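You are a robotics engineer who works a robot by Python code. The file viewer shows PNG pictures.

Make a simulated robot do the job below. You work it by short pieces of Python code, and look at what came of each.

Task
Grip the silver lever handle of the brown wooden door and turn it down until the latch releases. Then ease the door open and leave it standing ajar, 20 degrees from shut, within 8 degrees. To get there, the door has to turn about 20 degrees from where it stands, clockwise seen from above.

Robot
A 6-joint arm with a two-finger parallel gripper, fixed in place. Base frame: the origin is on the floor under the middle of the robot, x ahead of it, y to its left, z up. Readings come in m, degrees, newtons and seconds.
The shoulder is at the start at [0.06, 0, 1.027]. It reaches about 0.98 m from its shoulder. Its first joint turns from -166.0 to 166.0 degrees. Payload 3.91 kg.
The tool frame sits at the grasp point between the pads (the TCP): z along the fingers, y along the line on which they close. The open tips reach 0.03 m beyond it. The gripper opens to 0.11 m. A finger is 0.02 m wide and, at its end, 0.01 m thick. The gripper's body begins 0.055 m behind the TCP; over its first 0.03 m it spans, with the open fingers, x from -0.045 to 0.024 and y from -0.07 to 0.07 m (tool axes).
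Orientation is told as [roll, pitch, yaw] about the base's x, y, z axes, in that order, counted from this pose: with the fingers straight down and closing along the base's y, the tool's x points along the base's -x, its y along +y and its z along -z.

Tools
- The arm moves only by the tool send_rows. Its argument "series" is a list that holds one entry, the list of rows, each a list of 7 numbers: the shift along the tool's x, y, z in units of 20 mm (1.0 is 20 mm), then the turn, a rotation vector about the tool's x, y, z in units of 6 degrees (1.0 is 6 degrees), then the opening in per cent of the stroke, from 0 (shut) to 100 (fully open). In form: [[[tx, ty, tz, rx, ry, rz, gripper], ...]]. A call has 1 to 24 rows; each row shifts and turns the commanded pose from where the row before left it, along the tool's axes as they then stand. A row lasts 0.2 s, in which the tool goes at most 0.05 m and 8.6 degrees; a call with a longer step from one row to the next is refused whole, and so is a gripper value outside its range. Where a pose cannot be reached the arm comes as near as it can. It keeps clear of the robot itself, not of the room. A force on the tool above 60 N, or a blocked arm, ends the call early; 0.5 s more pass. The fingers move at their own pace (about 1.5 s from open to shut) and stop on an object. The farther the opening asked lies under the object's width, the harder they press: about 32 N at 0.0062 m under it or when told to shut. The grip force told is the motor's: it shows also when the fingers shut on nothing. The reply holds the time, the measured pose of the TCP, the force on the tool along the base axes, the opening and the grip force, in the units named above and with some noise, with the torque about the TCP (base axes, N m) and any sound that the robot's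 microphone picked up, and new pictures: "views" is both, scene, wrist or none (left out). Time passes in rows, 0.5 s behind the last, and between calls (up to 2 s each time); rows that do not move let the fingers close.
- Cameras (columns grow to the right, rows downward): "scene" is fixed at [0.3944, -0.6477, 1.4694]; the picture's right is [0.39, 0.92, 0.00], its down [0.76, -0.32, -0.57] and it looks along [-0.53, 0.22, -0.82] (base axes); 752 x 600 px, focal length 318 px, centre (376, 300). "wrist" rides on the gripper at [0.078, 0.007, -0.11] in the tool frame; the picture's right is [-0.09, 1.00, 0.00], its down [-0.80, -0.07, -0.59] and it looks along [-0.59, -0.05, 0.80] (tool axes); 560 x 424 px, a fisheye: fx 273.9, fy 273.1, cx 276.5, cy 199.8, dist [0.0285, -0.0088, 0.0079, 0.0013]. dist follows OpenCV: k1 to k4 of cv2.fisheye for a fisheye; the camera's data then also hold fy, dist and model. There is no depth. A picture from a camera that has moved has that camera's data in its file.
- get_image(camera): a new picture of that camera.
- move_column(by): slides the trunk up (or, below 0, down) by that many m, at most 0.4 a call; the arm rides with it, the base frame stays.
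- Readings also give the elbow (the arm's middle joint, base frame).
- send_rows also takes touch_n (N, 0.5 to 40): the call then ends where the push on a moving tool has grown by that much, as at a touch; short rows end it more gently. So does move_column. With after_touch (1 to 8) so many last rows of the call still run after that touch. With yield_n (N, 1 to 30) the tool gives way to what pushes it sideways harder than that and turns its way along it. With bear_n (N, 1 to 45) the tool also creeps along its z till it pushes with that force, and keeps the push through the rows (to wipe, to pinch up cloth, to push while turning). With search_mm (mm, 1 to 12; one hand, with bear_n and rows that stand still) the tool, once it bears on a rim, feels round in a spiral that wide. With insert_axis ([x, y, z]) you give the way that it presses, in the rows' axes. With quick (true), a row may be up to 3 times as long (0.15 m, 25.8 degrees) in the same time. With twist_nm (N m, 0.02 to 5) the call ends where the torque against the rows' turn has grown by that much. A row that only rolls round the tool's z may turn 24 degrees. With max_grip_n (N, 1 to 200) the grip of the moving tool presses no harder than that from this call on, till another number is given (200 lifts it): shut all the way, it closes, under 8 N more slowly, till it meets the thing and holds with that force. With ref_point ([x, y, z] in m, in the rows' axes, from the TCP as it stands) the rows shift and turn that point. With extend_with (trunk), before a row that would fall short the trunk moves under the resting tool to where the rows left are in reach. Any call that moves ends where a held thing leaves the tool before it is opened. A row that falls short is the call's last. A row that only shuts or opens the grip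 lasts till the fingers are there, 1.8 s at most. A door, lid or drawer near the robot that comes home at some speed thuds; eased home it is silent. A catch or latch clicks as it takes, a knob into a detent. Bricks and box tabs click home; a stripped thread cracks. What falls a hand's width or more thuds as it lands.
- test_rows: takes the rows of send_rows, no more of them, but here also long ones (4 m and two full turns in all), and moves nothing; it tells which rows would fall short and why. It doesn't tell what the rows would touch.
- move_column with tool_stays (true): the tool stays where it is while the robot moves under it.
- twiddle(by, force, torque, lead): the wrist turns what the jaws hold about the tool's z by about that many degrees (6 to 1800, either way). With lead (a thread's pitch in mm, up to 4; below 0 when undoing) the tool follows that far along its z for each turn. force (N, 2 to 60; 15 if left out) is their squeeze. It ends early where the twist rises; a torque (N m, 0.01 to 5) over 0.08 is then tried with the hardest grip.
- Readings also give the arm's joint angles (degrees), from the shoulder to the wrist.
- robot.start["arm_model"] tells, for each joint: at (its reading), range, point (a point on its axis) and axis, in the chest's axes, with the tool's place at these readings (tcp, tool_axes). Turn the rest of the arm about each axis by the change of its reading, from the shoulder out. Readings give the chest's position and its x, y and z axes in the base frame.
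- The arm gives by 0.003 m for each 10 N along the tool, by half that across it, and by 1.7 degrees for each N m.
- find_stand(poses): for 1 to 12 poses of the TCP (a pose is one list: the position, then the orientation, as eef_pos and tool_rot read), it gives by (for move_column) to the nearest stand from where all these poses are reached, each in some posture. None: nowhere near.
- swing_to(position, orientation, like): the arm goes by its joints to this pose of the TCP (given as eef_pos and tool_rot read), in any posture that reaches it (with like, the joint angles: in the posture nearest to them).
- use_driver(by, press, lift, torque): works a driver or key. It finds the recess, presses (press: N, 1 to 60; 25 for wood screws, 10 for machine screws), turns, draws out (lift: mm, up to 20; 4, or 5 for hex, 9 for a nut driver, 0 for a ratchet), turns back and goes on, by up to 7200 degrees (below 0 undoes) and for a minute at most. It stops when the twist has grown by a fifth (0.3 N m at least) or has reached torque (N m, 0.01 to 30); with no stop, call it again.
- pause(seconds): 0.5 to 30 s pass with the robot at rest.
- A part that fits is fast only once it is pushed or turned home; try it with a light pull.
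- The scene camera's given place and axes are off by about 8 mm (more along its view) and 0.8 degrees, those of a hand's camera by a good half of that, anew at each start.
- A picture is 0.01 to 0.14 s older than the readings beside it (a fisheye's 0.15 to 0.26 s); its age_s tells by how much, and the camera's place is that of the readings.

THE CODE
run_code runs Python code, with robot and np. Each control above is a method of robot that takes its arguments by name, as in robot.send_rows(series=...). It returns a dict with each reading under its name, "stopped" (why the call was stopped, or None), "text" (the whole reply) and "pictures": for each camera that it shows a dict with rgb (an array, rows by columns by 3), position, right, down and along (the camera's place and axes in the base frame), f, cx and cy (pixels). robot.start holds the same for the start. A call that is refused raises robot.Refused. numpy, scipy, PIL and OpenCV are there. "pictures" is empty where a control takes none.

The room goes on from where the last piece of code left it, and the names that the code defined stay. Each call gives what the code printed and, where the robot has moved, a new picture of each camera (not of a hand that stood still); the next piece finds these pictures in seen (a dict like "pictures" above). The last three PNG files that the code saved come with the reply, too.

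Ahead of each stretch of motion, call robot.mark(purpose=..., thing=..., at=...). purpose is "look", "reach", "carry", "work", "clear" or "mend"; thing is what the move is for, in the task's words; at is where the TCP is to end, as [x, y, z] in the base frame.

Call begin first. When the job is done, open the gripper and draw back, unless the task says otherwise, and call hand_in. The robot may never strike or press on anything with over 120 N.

Request:
begin()

```text
The code runs in /workdir/runs/start0.
clock: 0.0
eef_pos: [0.2041, -0.508, 1.138]
tool_rot: [0.0, 0.0, 0.2]
wrist_force: [0.5, -0.1, -0.4]
torque: [0.0, 0.01, 0.02]
gripper_width: 0.1101
finger_force: 0.1
joint angles: [74.3, 18.0, 0.0, 86.0, 0.0, 76.0, -74.3]
elbow: [0.1054, -0.1525, 1.3943]
trunk travel left (down, up): [-0.452, 0.158]
chest position: [0.0002, 0.0004, 1.0272]
chest axes: [[1.0, 0.0005, 0.0], [-0.0005, 1.0, 0.0], [0.0, 0.0, 1.0]]
at 0 s; pictures: scene, wrist
```

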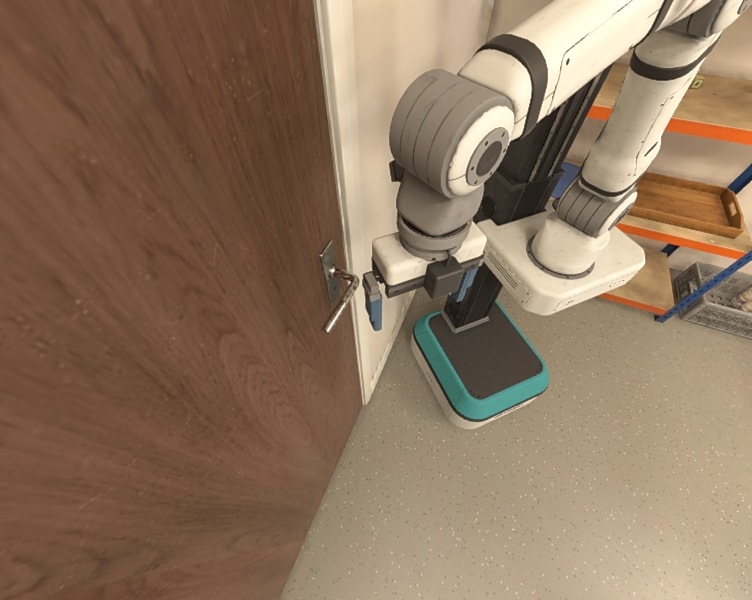

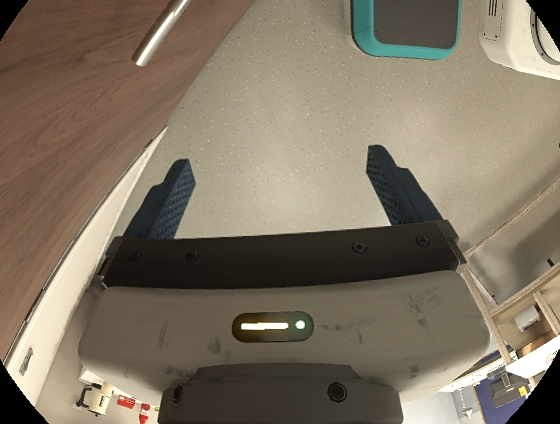

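```python
import numpy as np, cv2
from PIL import Image
s=robot.start
for k,v in s.items():
    if k!='pictures': print(k,':',v)
for c,p in s['pictures'].items():
    print(c,{k:v for k,v in p.items() if k!='rgb'})
sc=s['pictures']['scene']; wr=s['pictures']['wrist']
Image.fromarray(sc['rgb']).resize((1504,1200),Image.LANCZOS).save('sc.png')
Image.fromarray(sc['rgb'][220:350,290:420]).resize((1040,1040),Image.BICUBIC).save('sc_h.png')
Image.fromarray(wr['rgb']).resize((1400,1060),Image.LANCZOS).save('wr.png')
```

```text
stopped : None
text : clock: 0.0
eef_pos: [0.2041, -0.508, 1.138]
tool_rot: [0.0, 0.0, 0.2]
wrist_force: [0.5, -0.1, -0.4]
torque: [0.0, 0.01, 0.02]
gripper_width: 0.1101
finger_force: 0.1
joint angles: [74.3, 18.0, 0.0, 86.0, 0.0, 76.0, -74.3]
elbow: [0.1054, -0.1525, 1.3943]
trunk travel left (down, up): [-0.452, 0.158]
chest position: [0.0002, 0.0004, 1.0272]
chest axes: [[1.0, 0.0005, 0.0], [-0.0005, 1.0, 0.0], [0.0, 0.0, 1.0]]
clock : 0.0
eef_pos : [0.2041, -0.508, 1.138]
tool_rot : [0.0, 0.0, 0.2]
wrist_force : [0.5, -0.1, -0.4]
torque : [0.0, 0.01, 0.02]
gripper_width : 0.1101
finger_force : 0.1
joint angles : [74.3, 18.0, 0.0, 86.0, 0.0, 76.0, -74.3]
elbow : [0.1054, -0.1525, 1.3943]
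trunk travel left (down, up) : [-0.452, 0.158]
chest position : [0.0002, 0.0004, 1.0272]
chest axes : [[1.0, 0.0005, 0.0], [-0.0005, 1.0, 0.0], [0.0, 0.0, 1.0]]
arm_model : {'at': [74.26, 17.99, 0.0, 85.99, 0.0, 76.03, -74.29], 'range': [[-164.0, 164.0], [-84.0, 118.0], [0.0, 0.0], [2.0, 147.0], [-164.0, 164.0], [-115.0, 115.0], [-172.0, 172.0]], 'point': [[0.06, 0.0, -0.1598], [0.06, 0.0, 0.0002], [0.07, -0.0356, 0.1143], [0.1032, -0.1535, 0.3689], [0.1369, -0.2728, 0.377], [0.2031, -0.5078, 0.3163], [0.2031, -0.5078, 0.2463]], 'axis': [[0.0, 0.0, -1.0], [0.9625, 0.2712, 0.0], [0.0, 0.0, 0.0], [0.9625, 0.2712, 0.0], [0.2632, -0.934, -0.2415], [0.9625, 0.2712, -0.0001], [-0.0001, 0.0001, -1.0]], 'slides': [False, False, False, False, False, False, False], 'tcp': [0.2031, -0.5078, 0.1113], 'tool_axes': [[-1.0, -0.0005, 0.0001], [-0.0005, 1.0, 0.0001], [-0.0001, 0.0001, -1.0]]}
scene {'position': array([ 0.3944, -0.6477,  1.4694]), 'right': array([0.3887, 0.9214, 0.    ]), 'down': array([ 0.755 , -0.3185, -0.5732]), 'along': array([-0.5281,  0.2228, -0.8194]), 'f': 318.3, 'cx': 376.0, 'cy': 300.0, 'age_s': 0.068}
wrist {'position': array([ 0.1258, -0.5012,  1.2492]), 'right': array([8.810e-02, 9.961e-01, 1.000e-04]), 'down': array([ 0.8018, -0.071 ,  0.5933]), 'along': array([ 0.591 , -0.0522, -0.805 ]), 'f': 273.9, 'cx': 276.5, 'cy': 199.8, 'fy': 273.1, 'dist': array([ 0.0285, -0.0088,  0.0079,  0.0013]), 'model': 'fisheye', 'age_s': 0.234}
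at 0 s; pictures: sc.png, sc_h.png, wr.png
```

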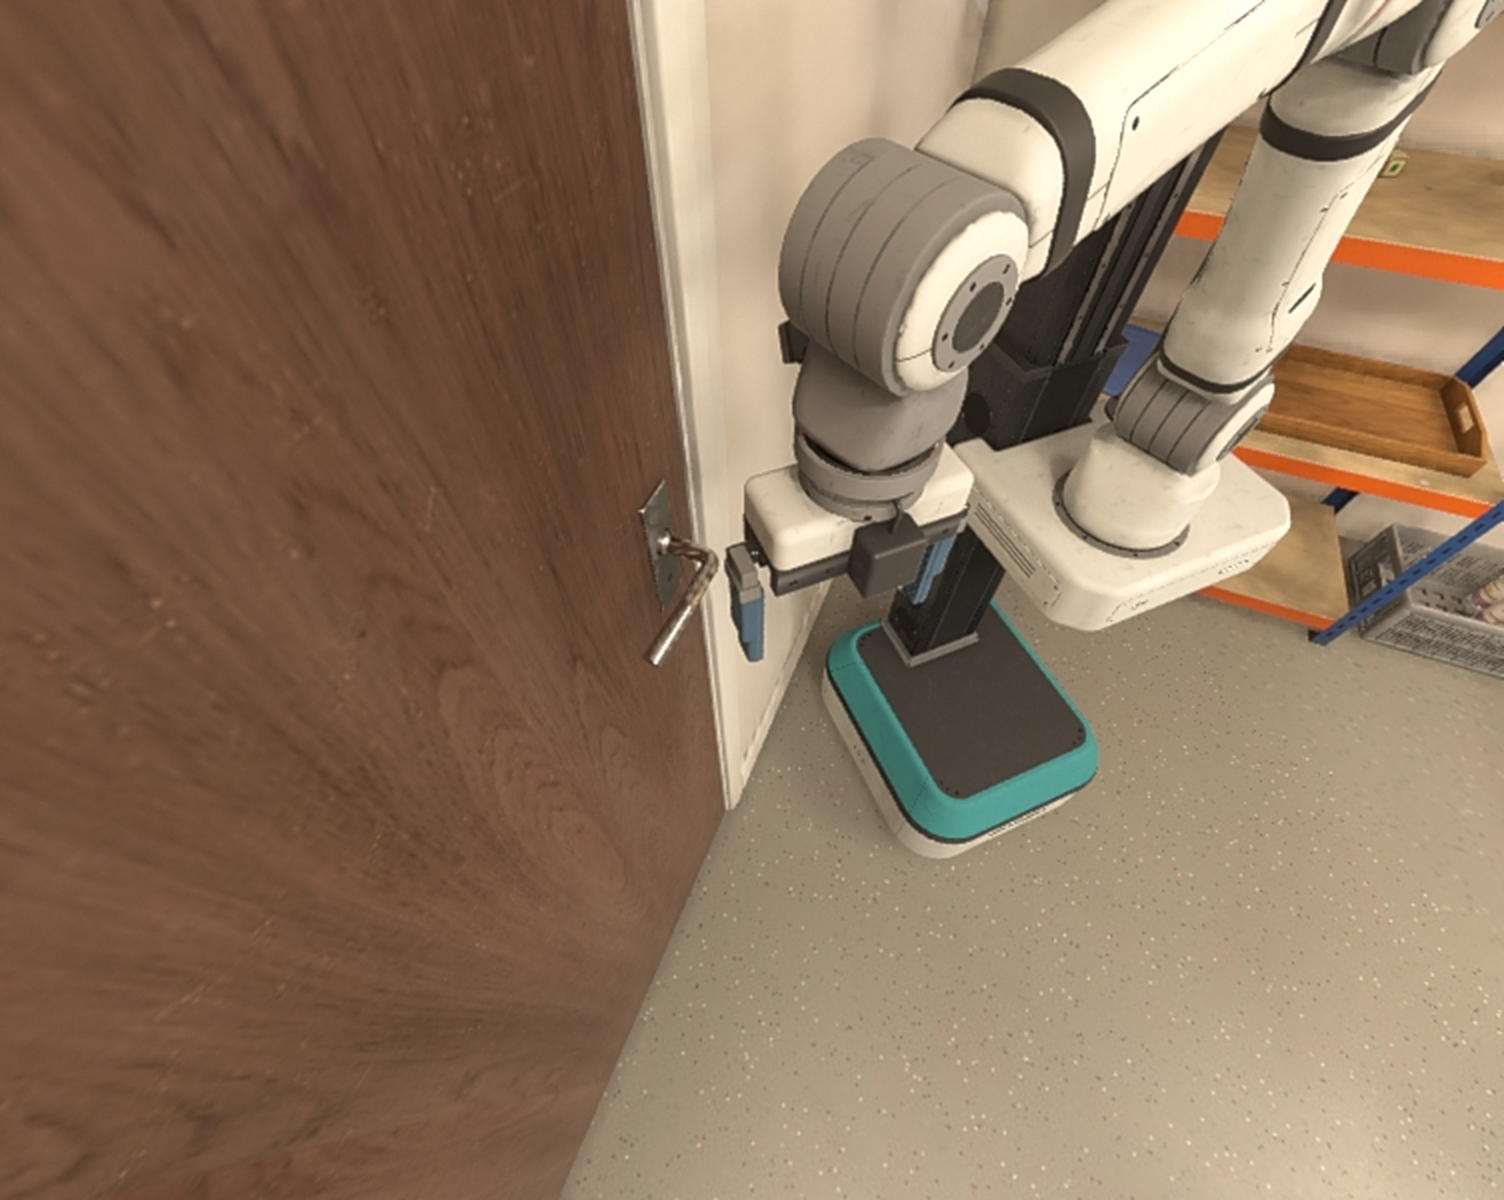

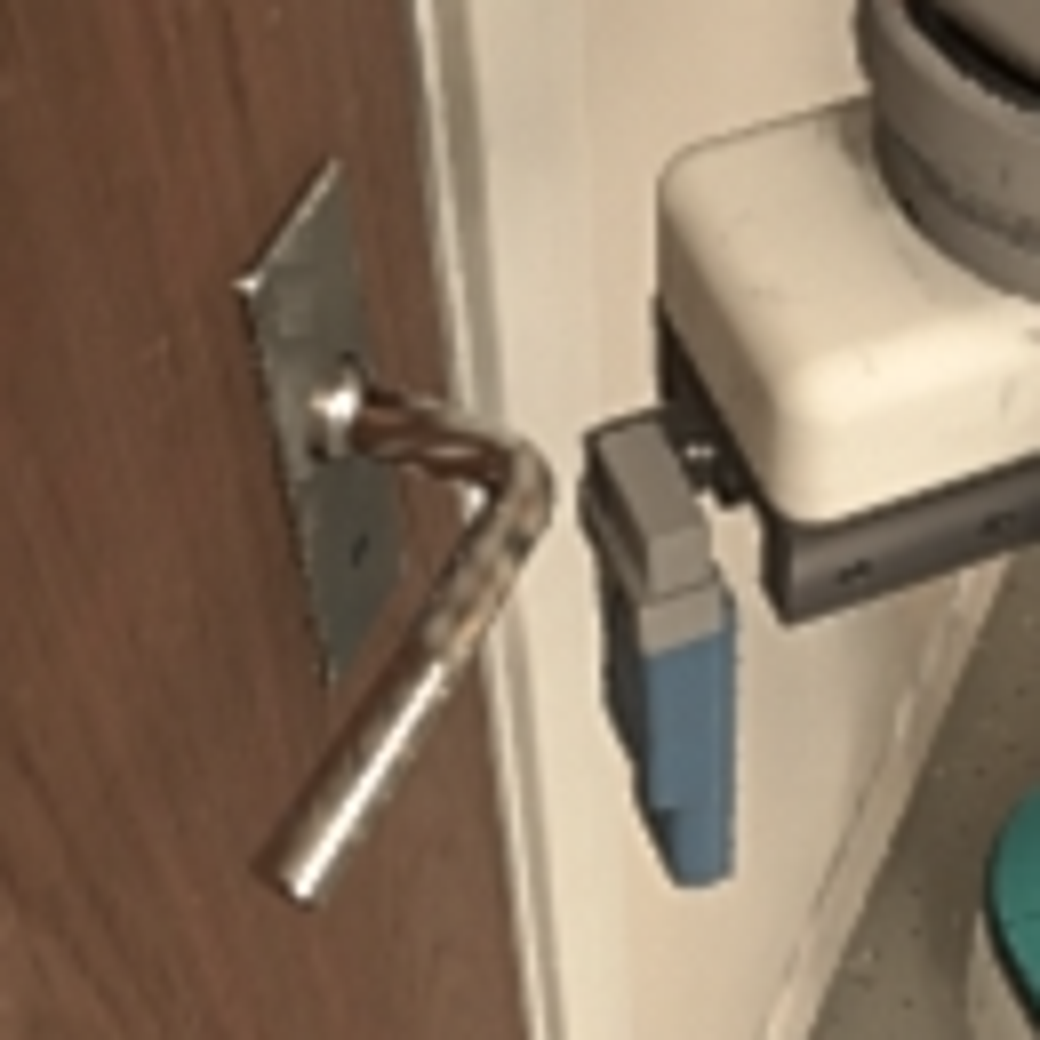

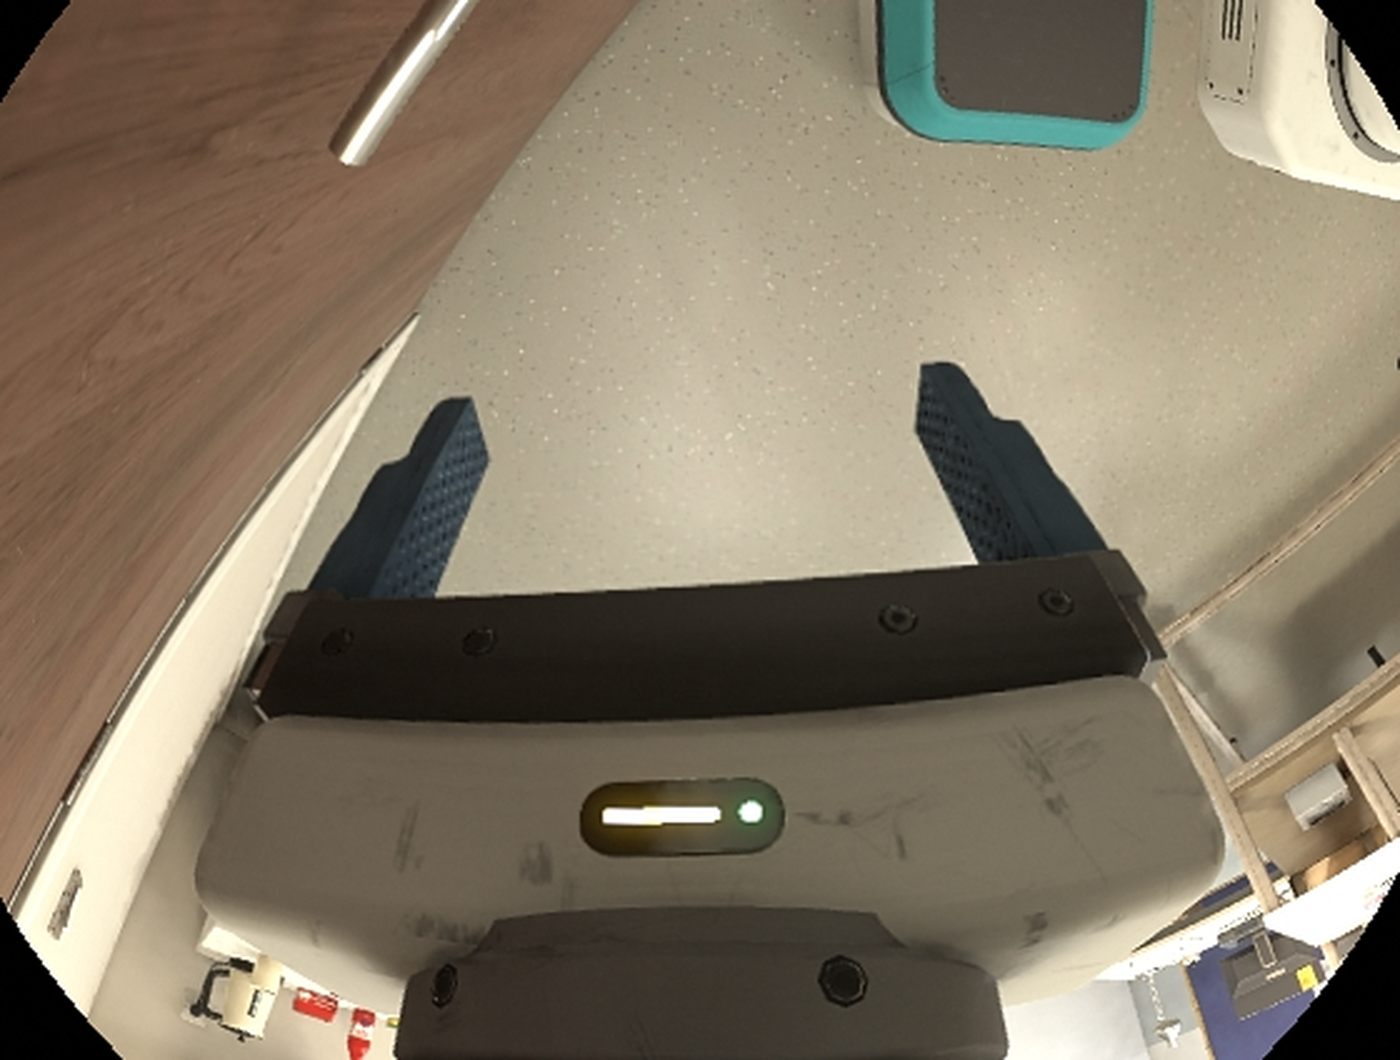

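```python
def ray(p,u,v):
    if p.get('model')=='fisheye':
        K=np.array([[p['f'],0,p['cx']],[0,p['fy'],p['cy']],[0,0,1.]])
        x=(u-p['cx'])/p['f']; y=(v-p['cy'])/p['fy']; td=np.hypot(x,y); k=p['dist']
        t=td
        for i in range(30):
            t=td/(1+k[0]*t**2+k[1]*t**4+k[2]*t**6+k[3]*t**8)
        c=np.array([np.sin(t)*x/max(td,1e-9),np.sin(t)*y/max(td,1e-9),np.cos(t)])
    else:
        c=np.array([(u-p['cx'])/p['f'],(v-p['cy'])/p['f'],1.])
    d=c[0]*np.array(p['right'])+c[1]*np.array(p['down'])+c[2]*np.array(p['along'])
    return np.array(p['position']),d/np.linalg.norm(d)
def proj(p,X):
    d=np.array(X)-p['position']; c=np.array([d@p['right'],d@p['down'],d@p['along']])
    if p.get('model')=='fisheye':
        r=np.hypot(c[0],c[1]); t=np.arctan2(r,c[2]); k=p['dist']
        td=t*(1+k[0]*t**2+k[1]*t**4+k[2]*t**6+k[3]*t**8)
        return np.array([p['cx']+p['f']*td*c[0]/r,p['cy']+p['fy']*td*c[1]/r])
    return np.array([p['cx']+p['f']*c[0]/c[2],p['cy']+p['f']*c[1]/c[2]])
def onz(p,u,v,z=0):
    o,d=ray(p,u,v); return o+d*(z-o[2])/d[2]
def tri(*rs):
    A=np.zeros((3,3));b=np.zeros(3)
    for o,d in rs:
        M=np.eye(3)-np.outer(d,d);A+=M;b+=M@o
    X=np.linalg.solve(A,b)
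    return X,[np.linalg.norm(np.cross(X-o,d)) for o,d in rs]
np.set_printoptions(precision=4,suppress=True)
for uv in [(363,405),(340,455),(311,527),(281,598)]:
    print('sc floor',uv,onz(sc,*uv,0.008))
for uv in [(640,0),(560,102),(490,200),(418,312)]:
    print('wr floor',uv,onz(wr,uv[0]/2.5-.3,uv[1]/2.5-.3,0.008))
print(tri(ray(sc,290+290/8-.5,220+885/8-.5),ray(wr,348/2.5-.3,155/2.5-.3)))
for uv in [(418,312),(372,360),(280,470),(150,660),(80,780),(15,890)]:
    o,d=ray(wr,uv[0]/2.5-.3,uv[1]/2.5-.3);print(uv,d,np.degrees(np.arctan2(d[1],d[0])))
for uv in [(626,0),(660,280),(690,520),(712,690),(726,808)]:
    o,d=ray(sc,uv[0]/2-.25,uv[1]/2-.25);print(uv,d,np.degrees(np.arctan2(d[1],d[0])))
Image.fromarray(wr['rgb'][100:400,0:200]).resize((800,1200),Image.BICUBIC).save('wr_h.png')
Image.fromarray(sc['rgb'][300:450,300:450]).resize((1050,1050),Image.BICUBIC).save('sc_f.png')
```

```text
sc floor (363, 405) [-0.033  -0.5316  0.008 ]
sc floor (340, 455) [ 0.1225 -0.6963  0.008 ]
sc floor (311, 527) [ 0.3123 -0.8768  0.008 ]
sc floor (281, 598) [ 0.462  -1.0253  0.008 ]
wr floor (640, 0) [ 0.0083 -0.5765  0.008 ]
wr floor (560, 102) [ 0.1688 -0.7323  0.008 ]
wr floor (490, 200) [ 0.3263 -0.8879  0.008 ]
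wr floor (418, 312) [ 0.5234 -1.0843  0.008 ]
(array([ 0.1342, -0.6211,  1.0253]), [np.float64(0.0037866488511210323), np.float64(0.00378664885112093)])
(418, 312) [ 0.2785 -0.4084 -0.8693] -55.71192967030702
(372, 360) [ 0.3208 -0.4745 -0.8197] -55.936621810205075
(280, 470) [ 0.406  -0.5992 -0.69  ] -55.882361095590994
(150, 660) [ 0.5105 -0.7432 -0.4324] -55.514925545169056
(80, 780) [ 0.5476 -0.7952 -0.2604] -55.44738329968386
(15, 890) [ 0.5576 -0.8239 -0.1013] -55.91289139038156
(626, 0) [-0.9486  0.2449 -0.2007] 165.52403801697312
(660, 280) [-0.8545  0.2208 -0.4702] 165.51208468009182
(690, 520) [-0.6534  0.1704 -0.7375] 165.38009477450242
(712, 690) [-0.4415  0.118  -0.8895] 165.03413568764137
(726, 808) [-0.2833  0.0766 -0.956 ] 164.86919484616524
at 0 s; pictures: wr_h.png, sc_f.png
```

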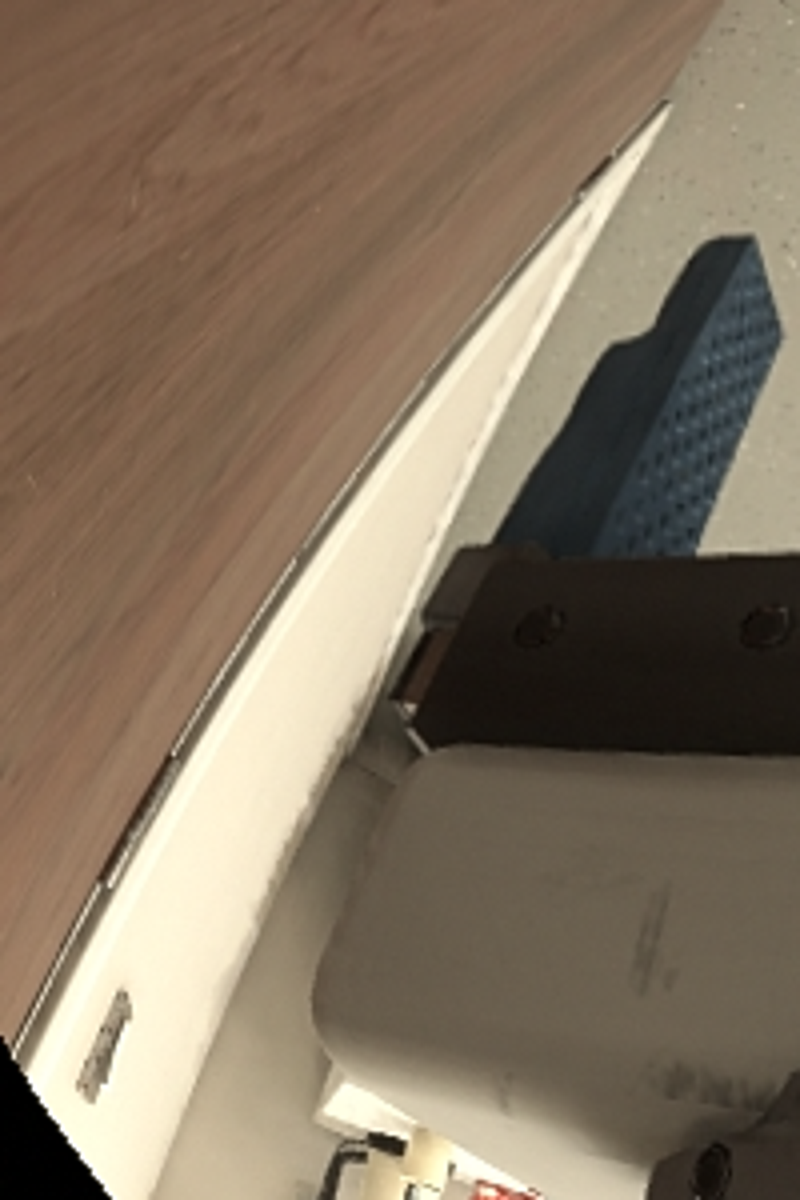

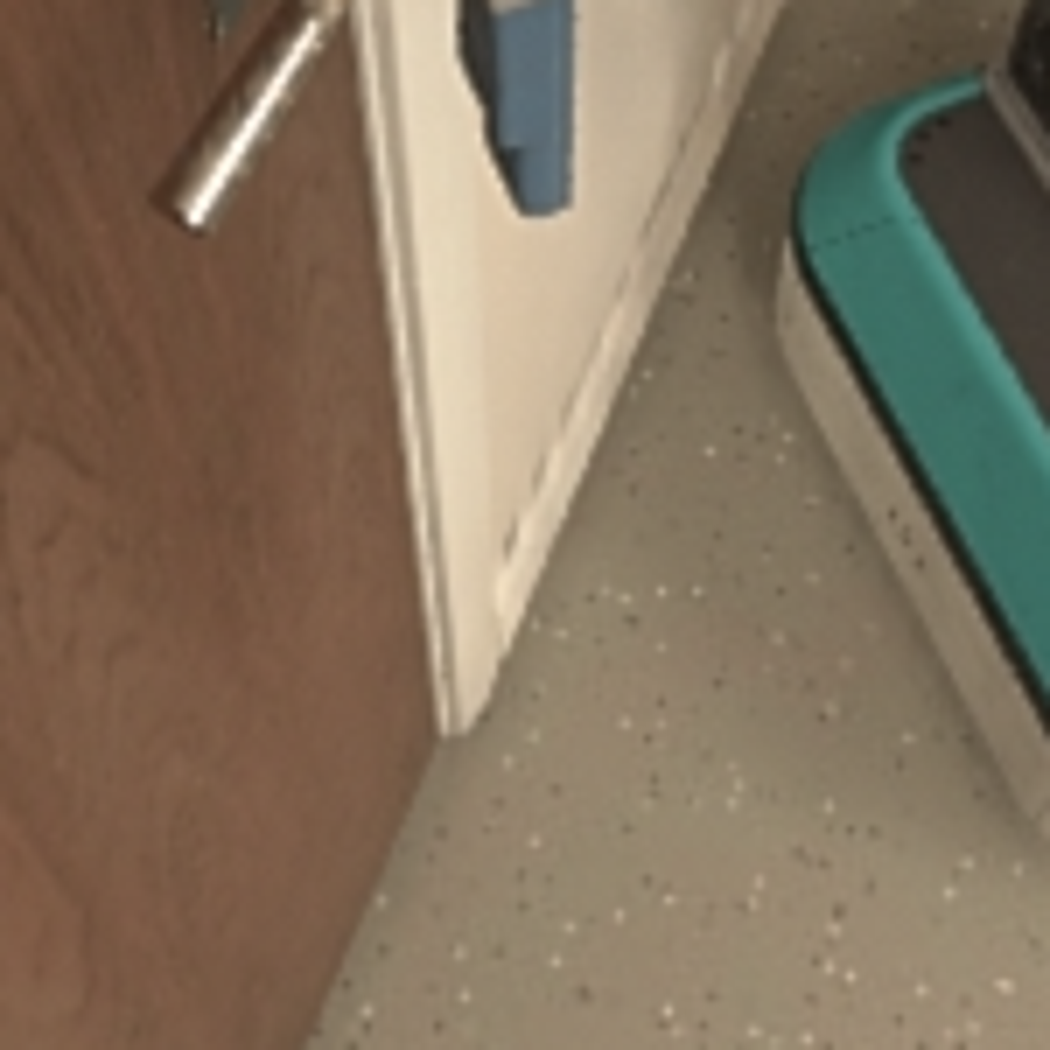

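```python
from scipy.spatial.transform import Rotation as Rot, Slerp
from scipy.optimize import least_squares
am=s['arm_model']
R0=np.diag([-1.,1,-1])
def Rof(rpy): return Rot.from_euler('xyz',rpy,degrees=True).as_matrix()@R0
def rpyof(R): return Rot.from_matrix(R@R0.T).as_euler('xyz',degrees=True)
def rv(ax,deg): 
    ax=np.array(ax,float); return Rot.from_rotvec(ax/np.linalg.norm(ax)*np.radians(deg)).as_matrix()
chest=np.array(s['chest position'])
def fk(q,ch=chest):
    R=np.eye(3);t=np.zeros(3);pts=[]
    for i in range(7):
        ax=np.array(am['axis'][i]);p=np.array(am['point'][i])
        pts.append(R@p+t+ch)
        if np.linalg.norm(ax)<.5: continue
        Ri=rv(ax,q[i]-am['at'][i]); t=R@(p-Ri@p)+t; R=R@Ri
    return R@np.array(am['tcp'])+t+ch,R@np.array(am['tool_axes']).T,pts
def ik(P,R,q0,ch=chest):
    idx=[0,1,3,4,5,6]
    def f(x):
        q=np.zeros(7);q[idx]=x;p,r,_=fk(q,ch)
        return np.r_[(p-P)*5,Rot.from_matrix(r@R.T).as_rotvec()]
    r=least_squares(f,np.array(q0)[idx]);q=np.zeros(7);q[idx]=r.x;return q,r.cost
bend=onz(sc,290+525/8-.5,220+475/8-.5,1.025); tip=onz(sc,290+290/8-.5,220+885/8-.5,1.025); rose=onz(sc,290+335/8-.5,220+410/8-.5,1.025)
print(bend,tip,rose,np.linalg.norm(tip-bend),np.linalg.norm(rose-bend))
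up=np.array([0,0,1.]); n=np.array([1,1,0])/2**.5; a=np.array([1,-1,0])/2**.5
H=np.array([0.528,-1.082,0]); S=np.array([0.045,-0.532,1.025])
def gR(th):
    th=np.radians(th);x=-a;z=-n*np.sin(th)-up*np.cos(th);return np.c_[x,np.cross(z,x),z]
def pose(G,RG,lev,door):
    Rl=rv(np.cross(a,-up),lev);Rd=rv(up,-door)
    return H+Rd@(S+Rl@(G-S)-H),Rd@Rl@RG
G=S+a*0.085
for th in (50,60,70,80,90):
    q=np.array(s['joint angles']);print(th)
    RG=gR(th)
    sl=Slerp([0,1],Rot.from_matrix([Rof(s['tool_rot']),RG]))
    for u in np.linspace(0,1,8):
        q,c=ik(np.array(s['eef_pos'])*(1-u)+u*(G-0.08*RG[:,2]),sl(u).as_matrix(),q)
    print('pre',q.round(0))
    for lev,door in [(0,0),(45,0),(45,4),(0,10),(0,20)]:
        P,R=pose(G,RG,lev,door);q,c=ik(P,R,q);print(lev,door,q.round(0),round(c,6),P)
    q,c=ik(P-0.1*R[:,2],R,q);print('back',q.round(0))
```

```text
[ 0.051  -0.5433  1.025 ] [ 0.1309 -0.6237  1.025 ] [ 0.0165 -0.5765  1.025 ] 0.11329777281555335 0.04786509806544238
50
pre [ 66.  18.   0. 108. -63.  53.  20.]
0 0 [ 72.  25.   0. 106. -70.  47.  23.] 0.0 [ 0.1051 -0.5921  1.025 ]
45 0 [ 69.  41.   0.  97. -67.  75.  -7.] 0.0 [ 0.0875 -0.5745  0.9649]
45 4 [ 65.  41.   0.  97. -61.  80.  -4.] 0.0 [ 0.124  -0.545   0.9649]
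0 10 [ 59.  26.   0. 106. -59.  63.  32.] 0.0 [ 0.1966 -0.5261  1.025 ]
0 20 [ 47.  32.   0.  95. -48.  79.  39.] 0.0 [ 0.2982 -0.477   1.025 ]
back [ 40.  31.   0.  85. -44.  90.  35.]
60
pre [ 62.  20.   0. 112. -77.  58.  34.]
0 0 [ 70.  27.   0. 109. -84.  52.  37.] 0.0 [ 0.1051 -0.5921  1.025 ]
45 0 [ 68.  40.   0. 103. -78.  73.   2.] 0.0 [ 0.0875 -0.5745  0.9649]
45 4 [ 63.  40.   0. 102. -71.  78.   3.] 0.0 [ 0.124  -0.545   0.9649]
0 10 [ 56.  28.   0. 107. -69.  68.  41.] 0.0 [ 0.1966 -0.5261  1.025 ]
0 20 [ 45.  35.   0.  95. -55.  85.  43.] 0.0 [ 0.2982 -0.477   1.025 ]
back [ 37.  35.   0.  85. -50.  95.  40.]
70
pre [ 60.  24.   0. 115. -87.  65.  46.]
0 0 [ 68.  29.   0. 112. -95.  60.  48.] 0.0 [ 0.1051 -0.5921  1.025 ]
45 0 [ 67.  40.   0. 108. -89.  74.  10.] 0.0 [ 0.0875 -0.5745  0.9649]
45 4 [ 62.  40.   0. 108. -81.  79.  10.] 0.0 [ 0.124  -0.545   0.9649]
0 10 [ 55.  31.   0. 108. -76.  75.  47.] 0.0 [ 0.1966 -0.5261  1.025 ]
0 20 [ 44.  38.   0.  95. -61.  91.  47.] 0.0 [ 0.2982 -0.477   1.025 ]
back [ 36.  40.   0.  85. -56. 101.  43.]
80
pre [ 58.  29.   0. 117. -95.  74.  56.]
0 0 [  67.   33.    0.  113. -103.   69.   56.] 0.0 [ 0.1051 -0.5921  1.025 ]
45 0 [  67.   41.    0.  113. -101.   77.   19.] 0.0 [ 0.0875 -0.5745  0.9649]
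45 4 [ 62.  41.   0. 112. -92.  81.  18.] 0.0 [ 0.124  -0.545   0.9649]
0 10 [ 54.  35.   0. 109. -83.  83.  53.] 0.0 [ 0.1966 -0.5261  1.025 ]
0 20 [ 43.  41.   0.  95. -67.  97.  50.] 0.0 [ 0.2982 -0.477   1.025 ]
back [ 34.  45.   0.  85. -62. 106.  46.]
90
pre [  58.   35.    0.  118. -101.   84.   63.]
0 0 [  67.   37.    0.  113. -109.   79.   62.] 0.0 [ 0.1051 -0.5921  1.025 ]
45 0 [  68.   42.    0.  117. -112.   82.   26.] 0.0 [ 0.0875 -0.5745  0.9649]
45 4 [  62.   42.    0.  117. -102.   85.   25.] 0.0 [ 0.124  -0.545   0.9649]
0 10 [ 53.  39.   0. 109. -89.  91.  57.] 0.0 [ 0.1966 -0.5261  1.025 ]
0 20 [ 43.  45.   0.  95. -73. 104.  52.] 0.0 [ 0.2982 -0.477   1.025 ]
back [ 34.  50.   0.  84. -67. 112.  49.]
at 0 s; pictures: none, as the robot has not moved
```

```python
def mkrows(P0,Rc,poses,grips):
    rows=[];P=np.array(P0);R=Rc
    if np.isscalar(grips): grips=[grips]*len(poses)
    for (Pn,Rn),g in zip(poses,grips):
        t=R.T@(Pn-P)/0.02; r=np.degrees(Rot.from_matrix(R.T@Rn).as_rotvec())/6
        rows.append([*map(float,t),*map(float,r),float(g)]);P,R=Pn,Rn
    return rows
def ss(u): return u*u*(3-2*u)
def line(P0,Ra,P1,Rb,N):
    sl=Slerp([0,1],Rot.from_matrix([Ra,Rb]))
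    us=[ss(i/N) for i in range(1,N+1)]
    return [(np.array(P0)*(1-u)+np.array(P1)*u,sl(u).as_matrix()) for u in us],us
S=np.array([0.053,-0.541,1.025]); G=S+a*0.075; RG=gR(80)
Ppre=G-0.07*RG[:,2]
P0=np.array(s['eef_pos']);Rc=Rof(s['tool_rot'])
ps,us=line(P0,Rc,Ppre,RG,18)
rows=mkrows(P0,Rc,ps,[100-52*u for u in us])
print(np.abs(np.array(rows)).max(0), max(np.linalg.norm(r[3:6])*6 for r in rows))
t=robot.test_rows(series=[rows]);print(t['text'])
```

```text
[ 0.1239  0.2118  0.4795  1.0447  0.4349  0.5182 99.5364] 7.467612219489855
every row is in reach
at 0 s; pictures: scene, wrist
```

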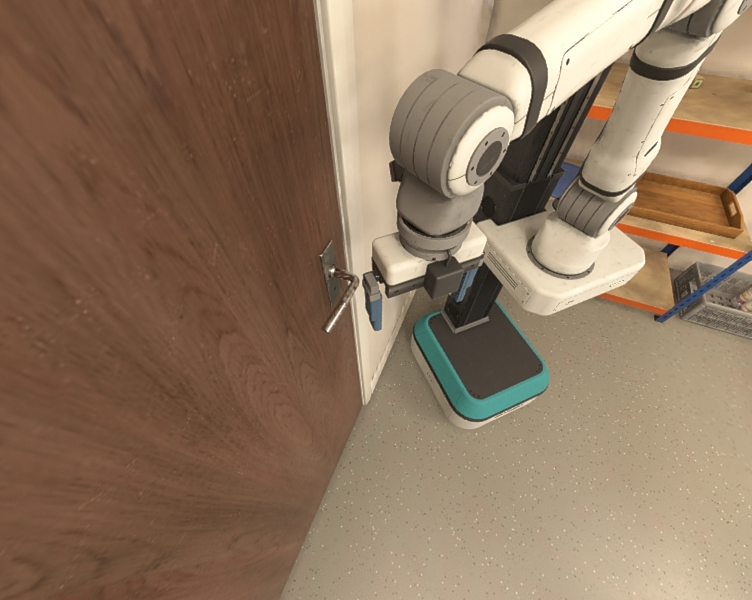

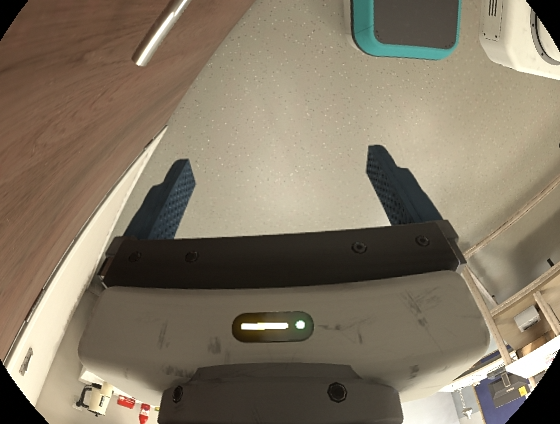

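```python
robot.mark(purpose="reach",thing="silver lever handle",at=[float(v) for v in Ppre])
r1=robot.send_rows(series=[rows]);print(r1['text']);print(Ppre,rpyof(RG))
```

```text
clock: 4.0
eef_pos: [0.1549, -0.5429, 1.0363]
tool_rot: [-80.0, 0.0, -45.2]
wrist_force: [0.0, -0.3, 0.1]
torque: [0.0, -0.02, -0.04]
gripper_width: 0.053
finger_force: 0.0
joint angles: [59.4, 29.1, 0.0, 116.8, -96.0, 73.8, 55.6]
elbow: [0.1733, -0.1985, 1.3588]
joints allow a turn about the tool's z of: [110.0, -220.0]
trunk travel left (down, up): [-0.452, 0.158]
chest position: [0.0001, 0.0006, 1.0272]
chest axes: [[1.0, 0.0004, 0.0001], [-0.0004, 1.0, -0.0001], [-0.0001, 0.0001, 1.0]]
[ 0.1548 -0.5453  1.0372] [-80.   0. -45.]
at 4 s; pictures: scene, wrist
```

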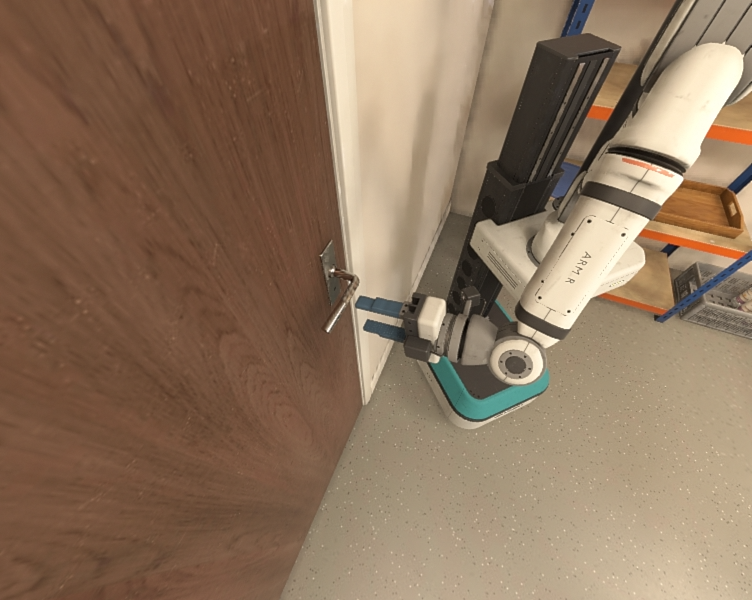

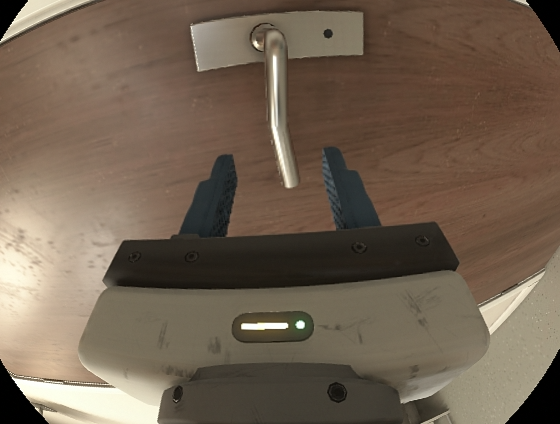

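```python
w1=seen['wrist'];s1=seen['scene']
print({k:v for k,v in w1.items() if k!='rgb'})
Image.fromarray(w1['rgb'][0:210,180:380]).resize((1200,1260),Image.BICUBIC).save('w1.png')
Image.fromarray(s1['rgb'][230:370,300:440]).resize((1120,1120),Image.BICUBIC).save('s1.png')
Image.fromarray(wr['rgb'][0:80,120:200]).resize((800,800),Image.BICUBIC).save('w0.png')
P=np.array(r1['eef_pos']);R=Rof(r1['tool_rot'])
for sy in (-1,1):
  for sx in (-1,1):
    for yy in (0.0265,0.0365):
        X=P+R@np.array([sx*0.01,sy*yy,0.03])
        print(sx,sy*yy,(proj(s1,X)-[300,230]+.5)*8,(proj(w1,X)-[180,0]+.5)*6)
```

```text
{'position': array([ 0.1772, -0.4106,  1.0504]), 'right': array([ 0.1872,  0.0578, -0.9806]), 'down': array([ 0.9706, -0.1649,  0.1757]), 'along': array([-0.1515, -0.9847, -0.087 ]), 'f': 273.9, 'cx': 276.5, 'cy': 199.8, 'fy': 273.1, 'dist': array([ 0.0285, -0.0088,  0.0079,  0.0013]), 'model': 'fisheye', 'age_s': 0.233}
-1 -0.0265 [446.0438 662.9435] [ 351.5373 1102.2831]
-1 -0.0365 [434.9101 631.8469] [ 256.8165 1110.3157]
1 -0.0265 [488.2312 583.6912] [317.1905 928.5774]
1 -0.0365 [477.9958 552.0267] [216.7427 938.9409]
-1 0.0265 [499.6624 812.7012] [ 872.8568 1062.3953]
-1 0.0365 [508.8682 838.4133] [ 969.991  1055.7729]
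1 0.0265 [537.6207 736.4846] [873.2993 883.5524]
1 0.0365 [546.1167 762.7681] [976.8335 877.4772]
at 4 s; pictures: w1.png, s1.png, w0.png
```

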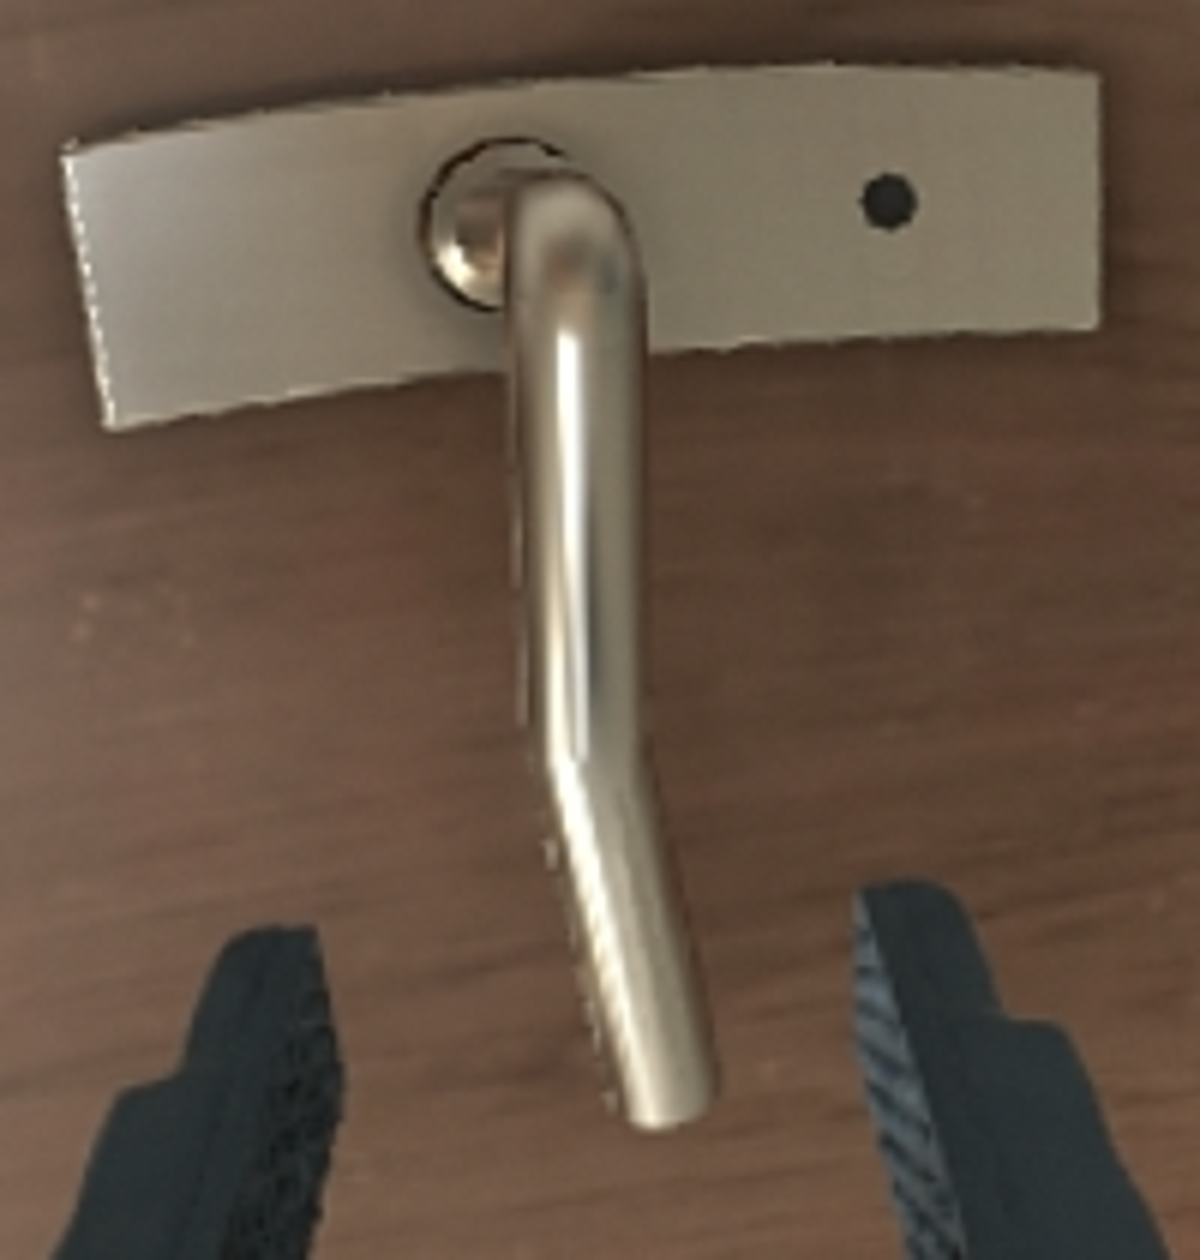

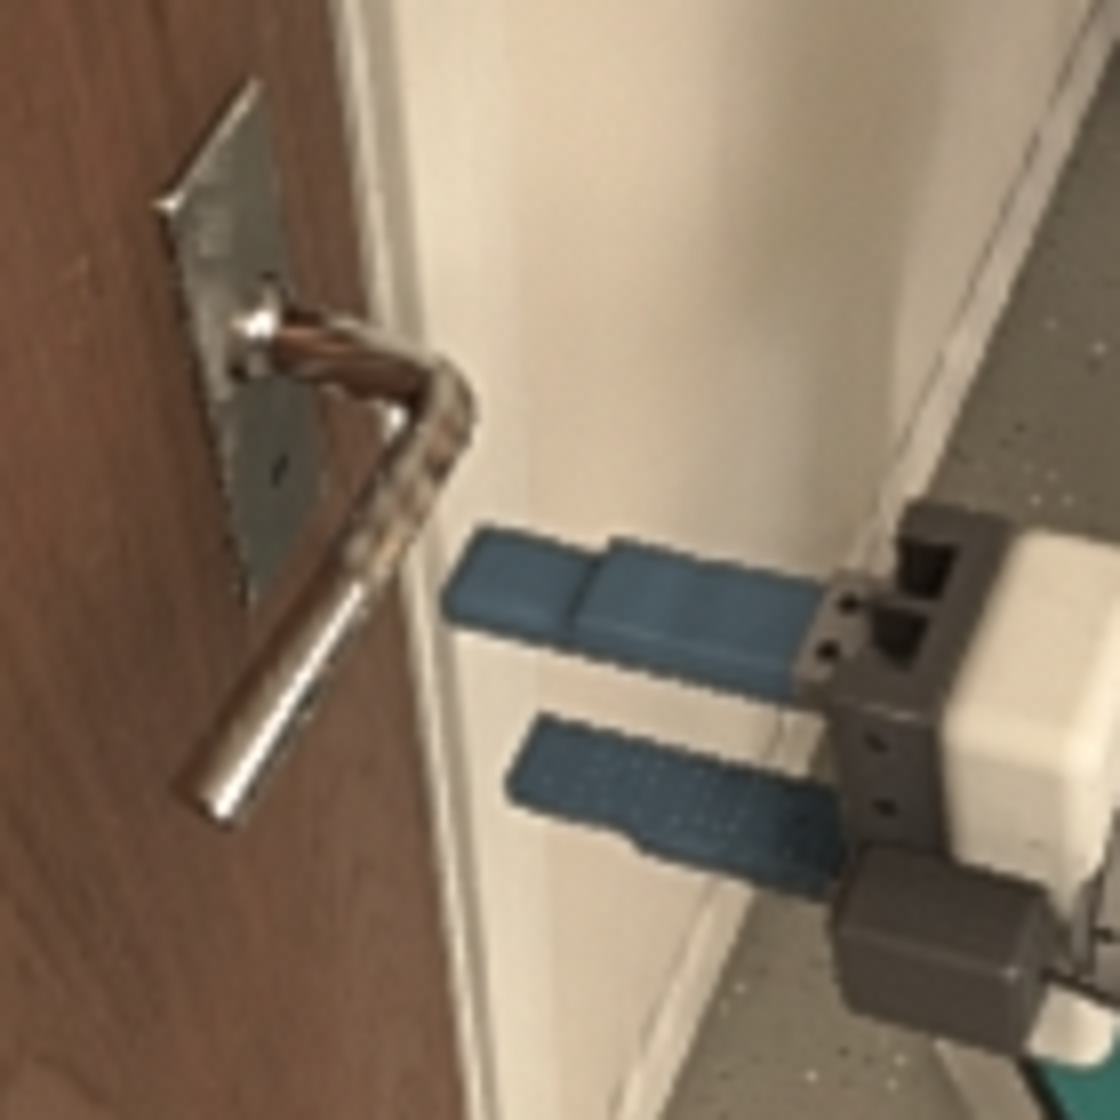

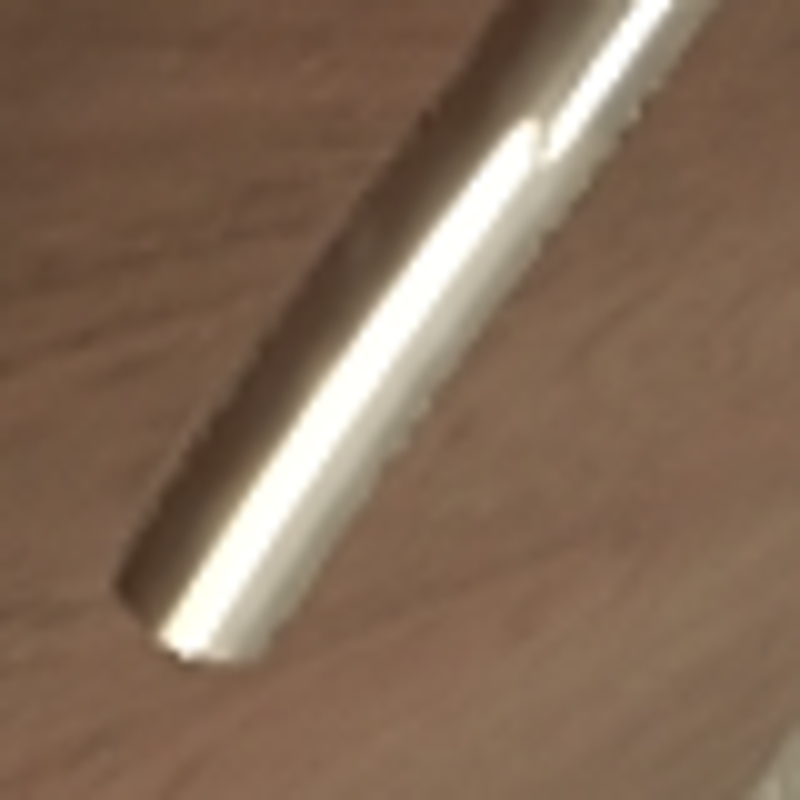

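```python
def W1(u,v): return ray(w1,180+(u+7)/6-.5,(v-2)/6-.5)
def S1(u,v): return ray(s1,300+(u-5)/8-.5,230+(v+25)/8-.5)
def W0(u,v): return ray(wr,120+u/10-.5+1.1,v/10-.5-.3)
pts={}
for name,rs in dict(tip=[W1(662,1100),S1(210,805),W0(190,620)],tipw=[W1(662,1100),W0(190,620)],kink=[W1(585,770),S1(365,565),W0(530,140)],kinkw=[W1(585,770),W0(530,140)],
   bend=[W1(572,225),S1(445,395)],rose=[W1(505,224),S1(252,328)],key=[W1(888,201),S1(279,468)],
   c1=[W1(63,152),S1(257,82)],c2=[W1(110,430),S1(168,208)],c3=[W1(1098,328),S1(255,612)]).items():
    X,e=tri(*rs);pts[name]=X;print(name,X,'a %.4f n %.4f'%(X@a,X@n),np.round(e,4))
# hinge line from wrist view 1
for uv in [(20,379),(60,382),(100,385),(490,299),(520,284),(543,270)]:
    o,d=ray(w1,*uv);print(uv,d,np.degrees(np.arctan2(d[1],d[0])))
for uv in [(10,38),(50,20),(95,2),(500,5),(545,22)]:
    o,d=ray(w1,*uv);print(uv,d,np.degrees(np.arctan2(d[1],d[0])))
Image.fromarray(w1['rgb']).resize((1400,1060),Image.LANCZOS).save('wr.png')
```

```text
tip [ 0.1338 -0.6237  1.0174] a 0.5356 n -0.3464 [0.0012 0.003  0.0037]
tipw [ 0.135  -0.6201  1.0183] a 0.5340 n -0.3430 [0.0016 0.0016]
kink [ 0.1013 -0.5792  1.0275] a 0.4812 n -0.3379 [0.0029 0.0051 0.0027]
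kinkw [ 0.1035 -0.5791  1.0252] a 0.4827 n -0.3363 [0.0003 0.0003]
bend [ 0.0529 -0.5456  1.0191] a 0.4232 n -0.3484 [0.0001 0.0001]
rose [ 0.0191 -0.58    1.0202] a 0.4236 n -0.3966 [0.0007 0.0007]
key [ 0.0197 -0.5797  0.9669] a 0.4239 n -0.3960 [0.0009 0.0009]
c1 [ 0.0034 -0.5673  1.0772] a 0.4035 n -0.3988 [0.002 0.002]
c2 [ 0.031  -0.5953  1.0774] a 0.4429 n -0.3991 [0.0019 0.0019]
c3 [ 0.0339 -0.5946  0.9333] a 0.4444 n -0.3965 [0.0003 0.0003]
(20, 379) [ 0.2913 -0.5723  0.7666] -63.018626685506476
(60, 382) [ 0.3264 -0.655   0.6815] -63.508403125409615
(100, 385) [ 0.3628 -0.727   0.5829] -63.4804288324405
(490, 299) [ 0.3325 -0.6673 -0.6665] -63.51582721100732
(520, 284) [ 0.3018 -0.5964 -0.7438] -63.16168175652992
(543, 270) [ 0.2717 -0.5374 -0.7984] -63.18268235967773
(10, 38) [-0.6607 -0.4166  0.6245] -147.7664153550832
(50, 20) [-0.7206 -0.4618  0.5171] -147.34509486209984
(95, 2) [-0.776  -0.4996  0.3851] -147.22818993420182
(500, 5) [-0.5071 -0.3589 -0.7836] -144.7066567851101
(545, 22) [-0.4092 -0.2946 -0.8636] -144.25329966969707
at 4 s; pictures: wr.png
```

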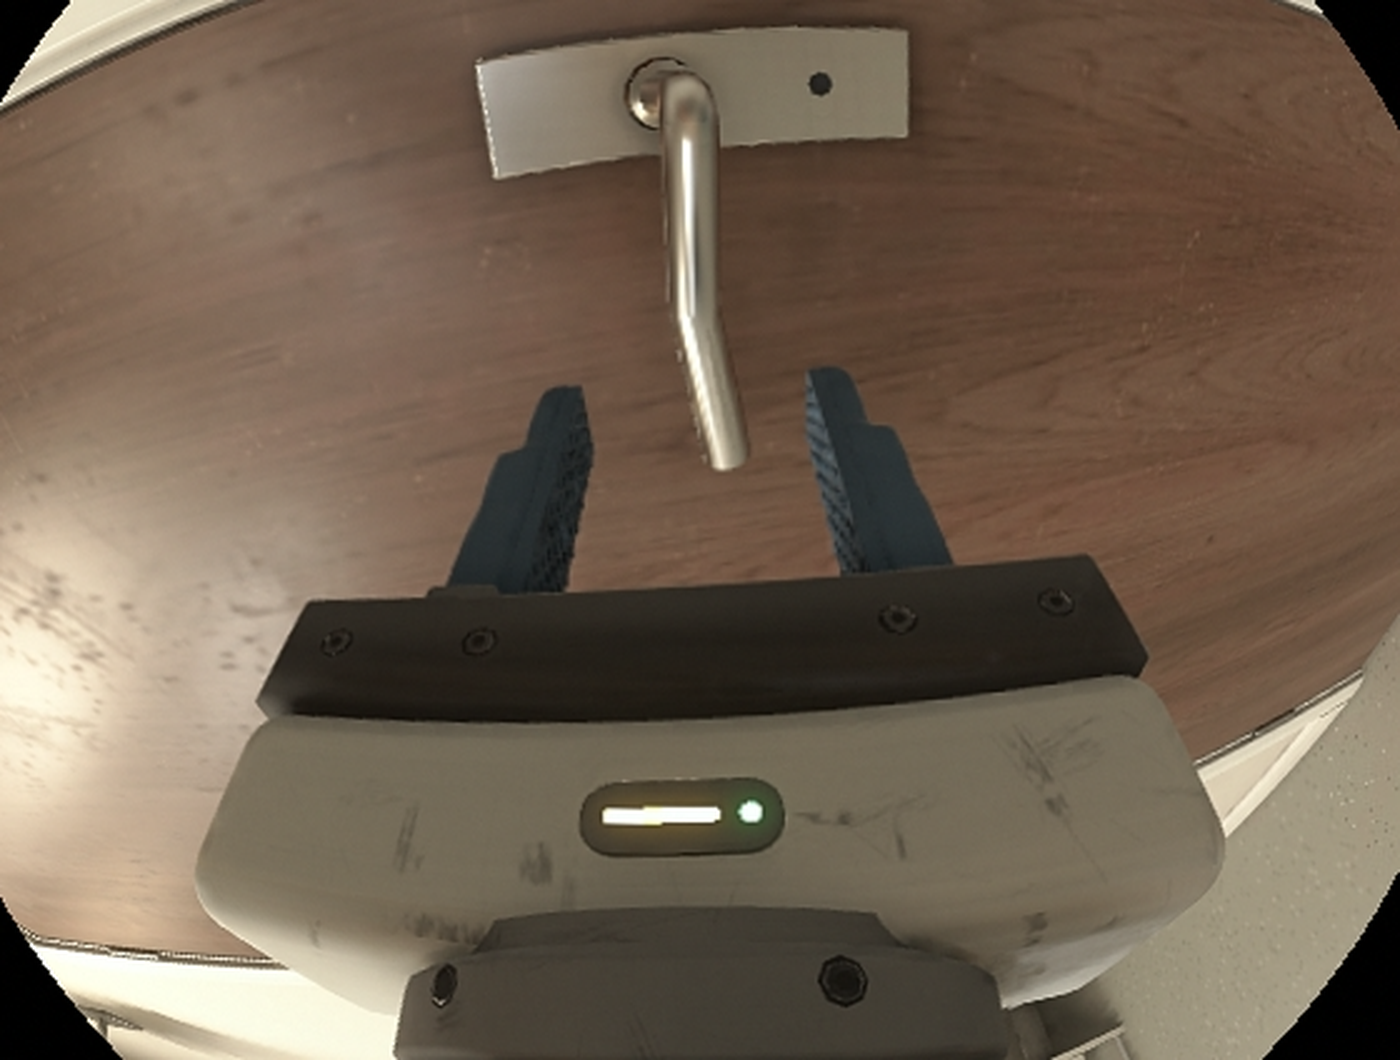

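```python
def onn(r,nn):
    o,d=r;return o+d*(nn-o@n)/(d@n)
for uv in [(572,225),(575,350),(578,550),(585,770),(622,935),(662,1100)]:
    X=onn(W1(*uv),-0.346);print(uv,X,X@a)
X1=onn(W1(562,935),-0.346);X2=onn(W1(682,925),-0.346);print('dia',np.linalg.norm(X1-X2))
print('hinge floor',onz(w1,545,268.5,0.0))
g=robot.get_image(camera='wrist');print(g['text'])
```

```text
(572, 225) [ 0.0545 -0.5439  1.0194] 0.423141244518194
(575, 350) [ 0.0642 -0.5536  1.0204] 0.4368624547028304
(578, 550) [ 0.0802 -0.5696  1.0222] 0.4594710509511054
(585, 770) [ 0.0991 -0.5884  1.0238] 0.48611270066765955
(622, 935) [ 0.115  -0.6043  1.0211] 0.5086774353824328
(662, 1100) [ 0.1329 -0.6222  1.0177] 0.5339800470317145
dia 0.015211206869593694
hinge floor [ 0.5281 -1.1066  0.    ]
taken
at 4 s; pictures: none, as the robot has not moved
```

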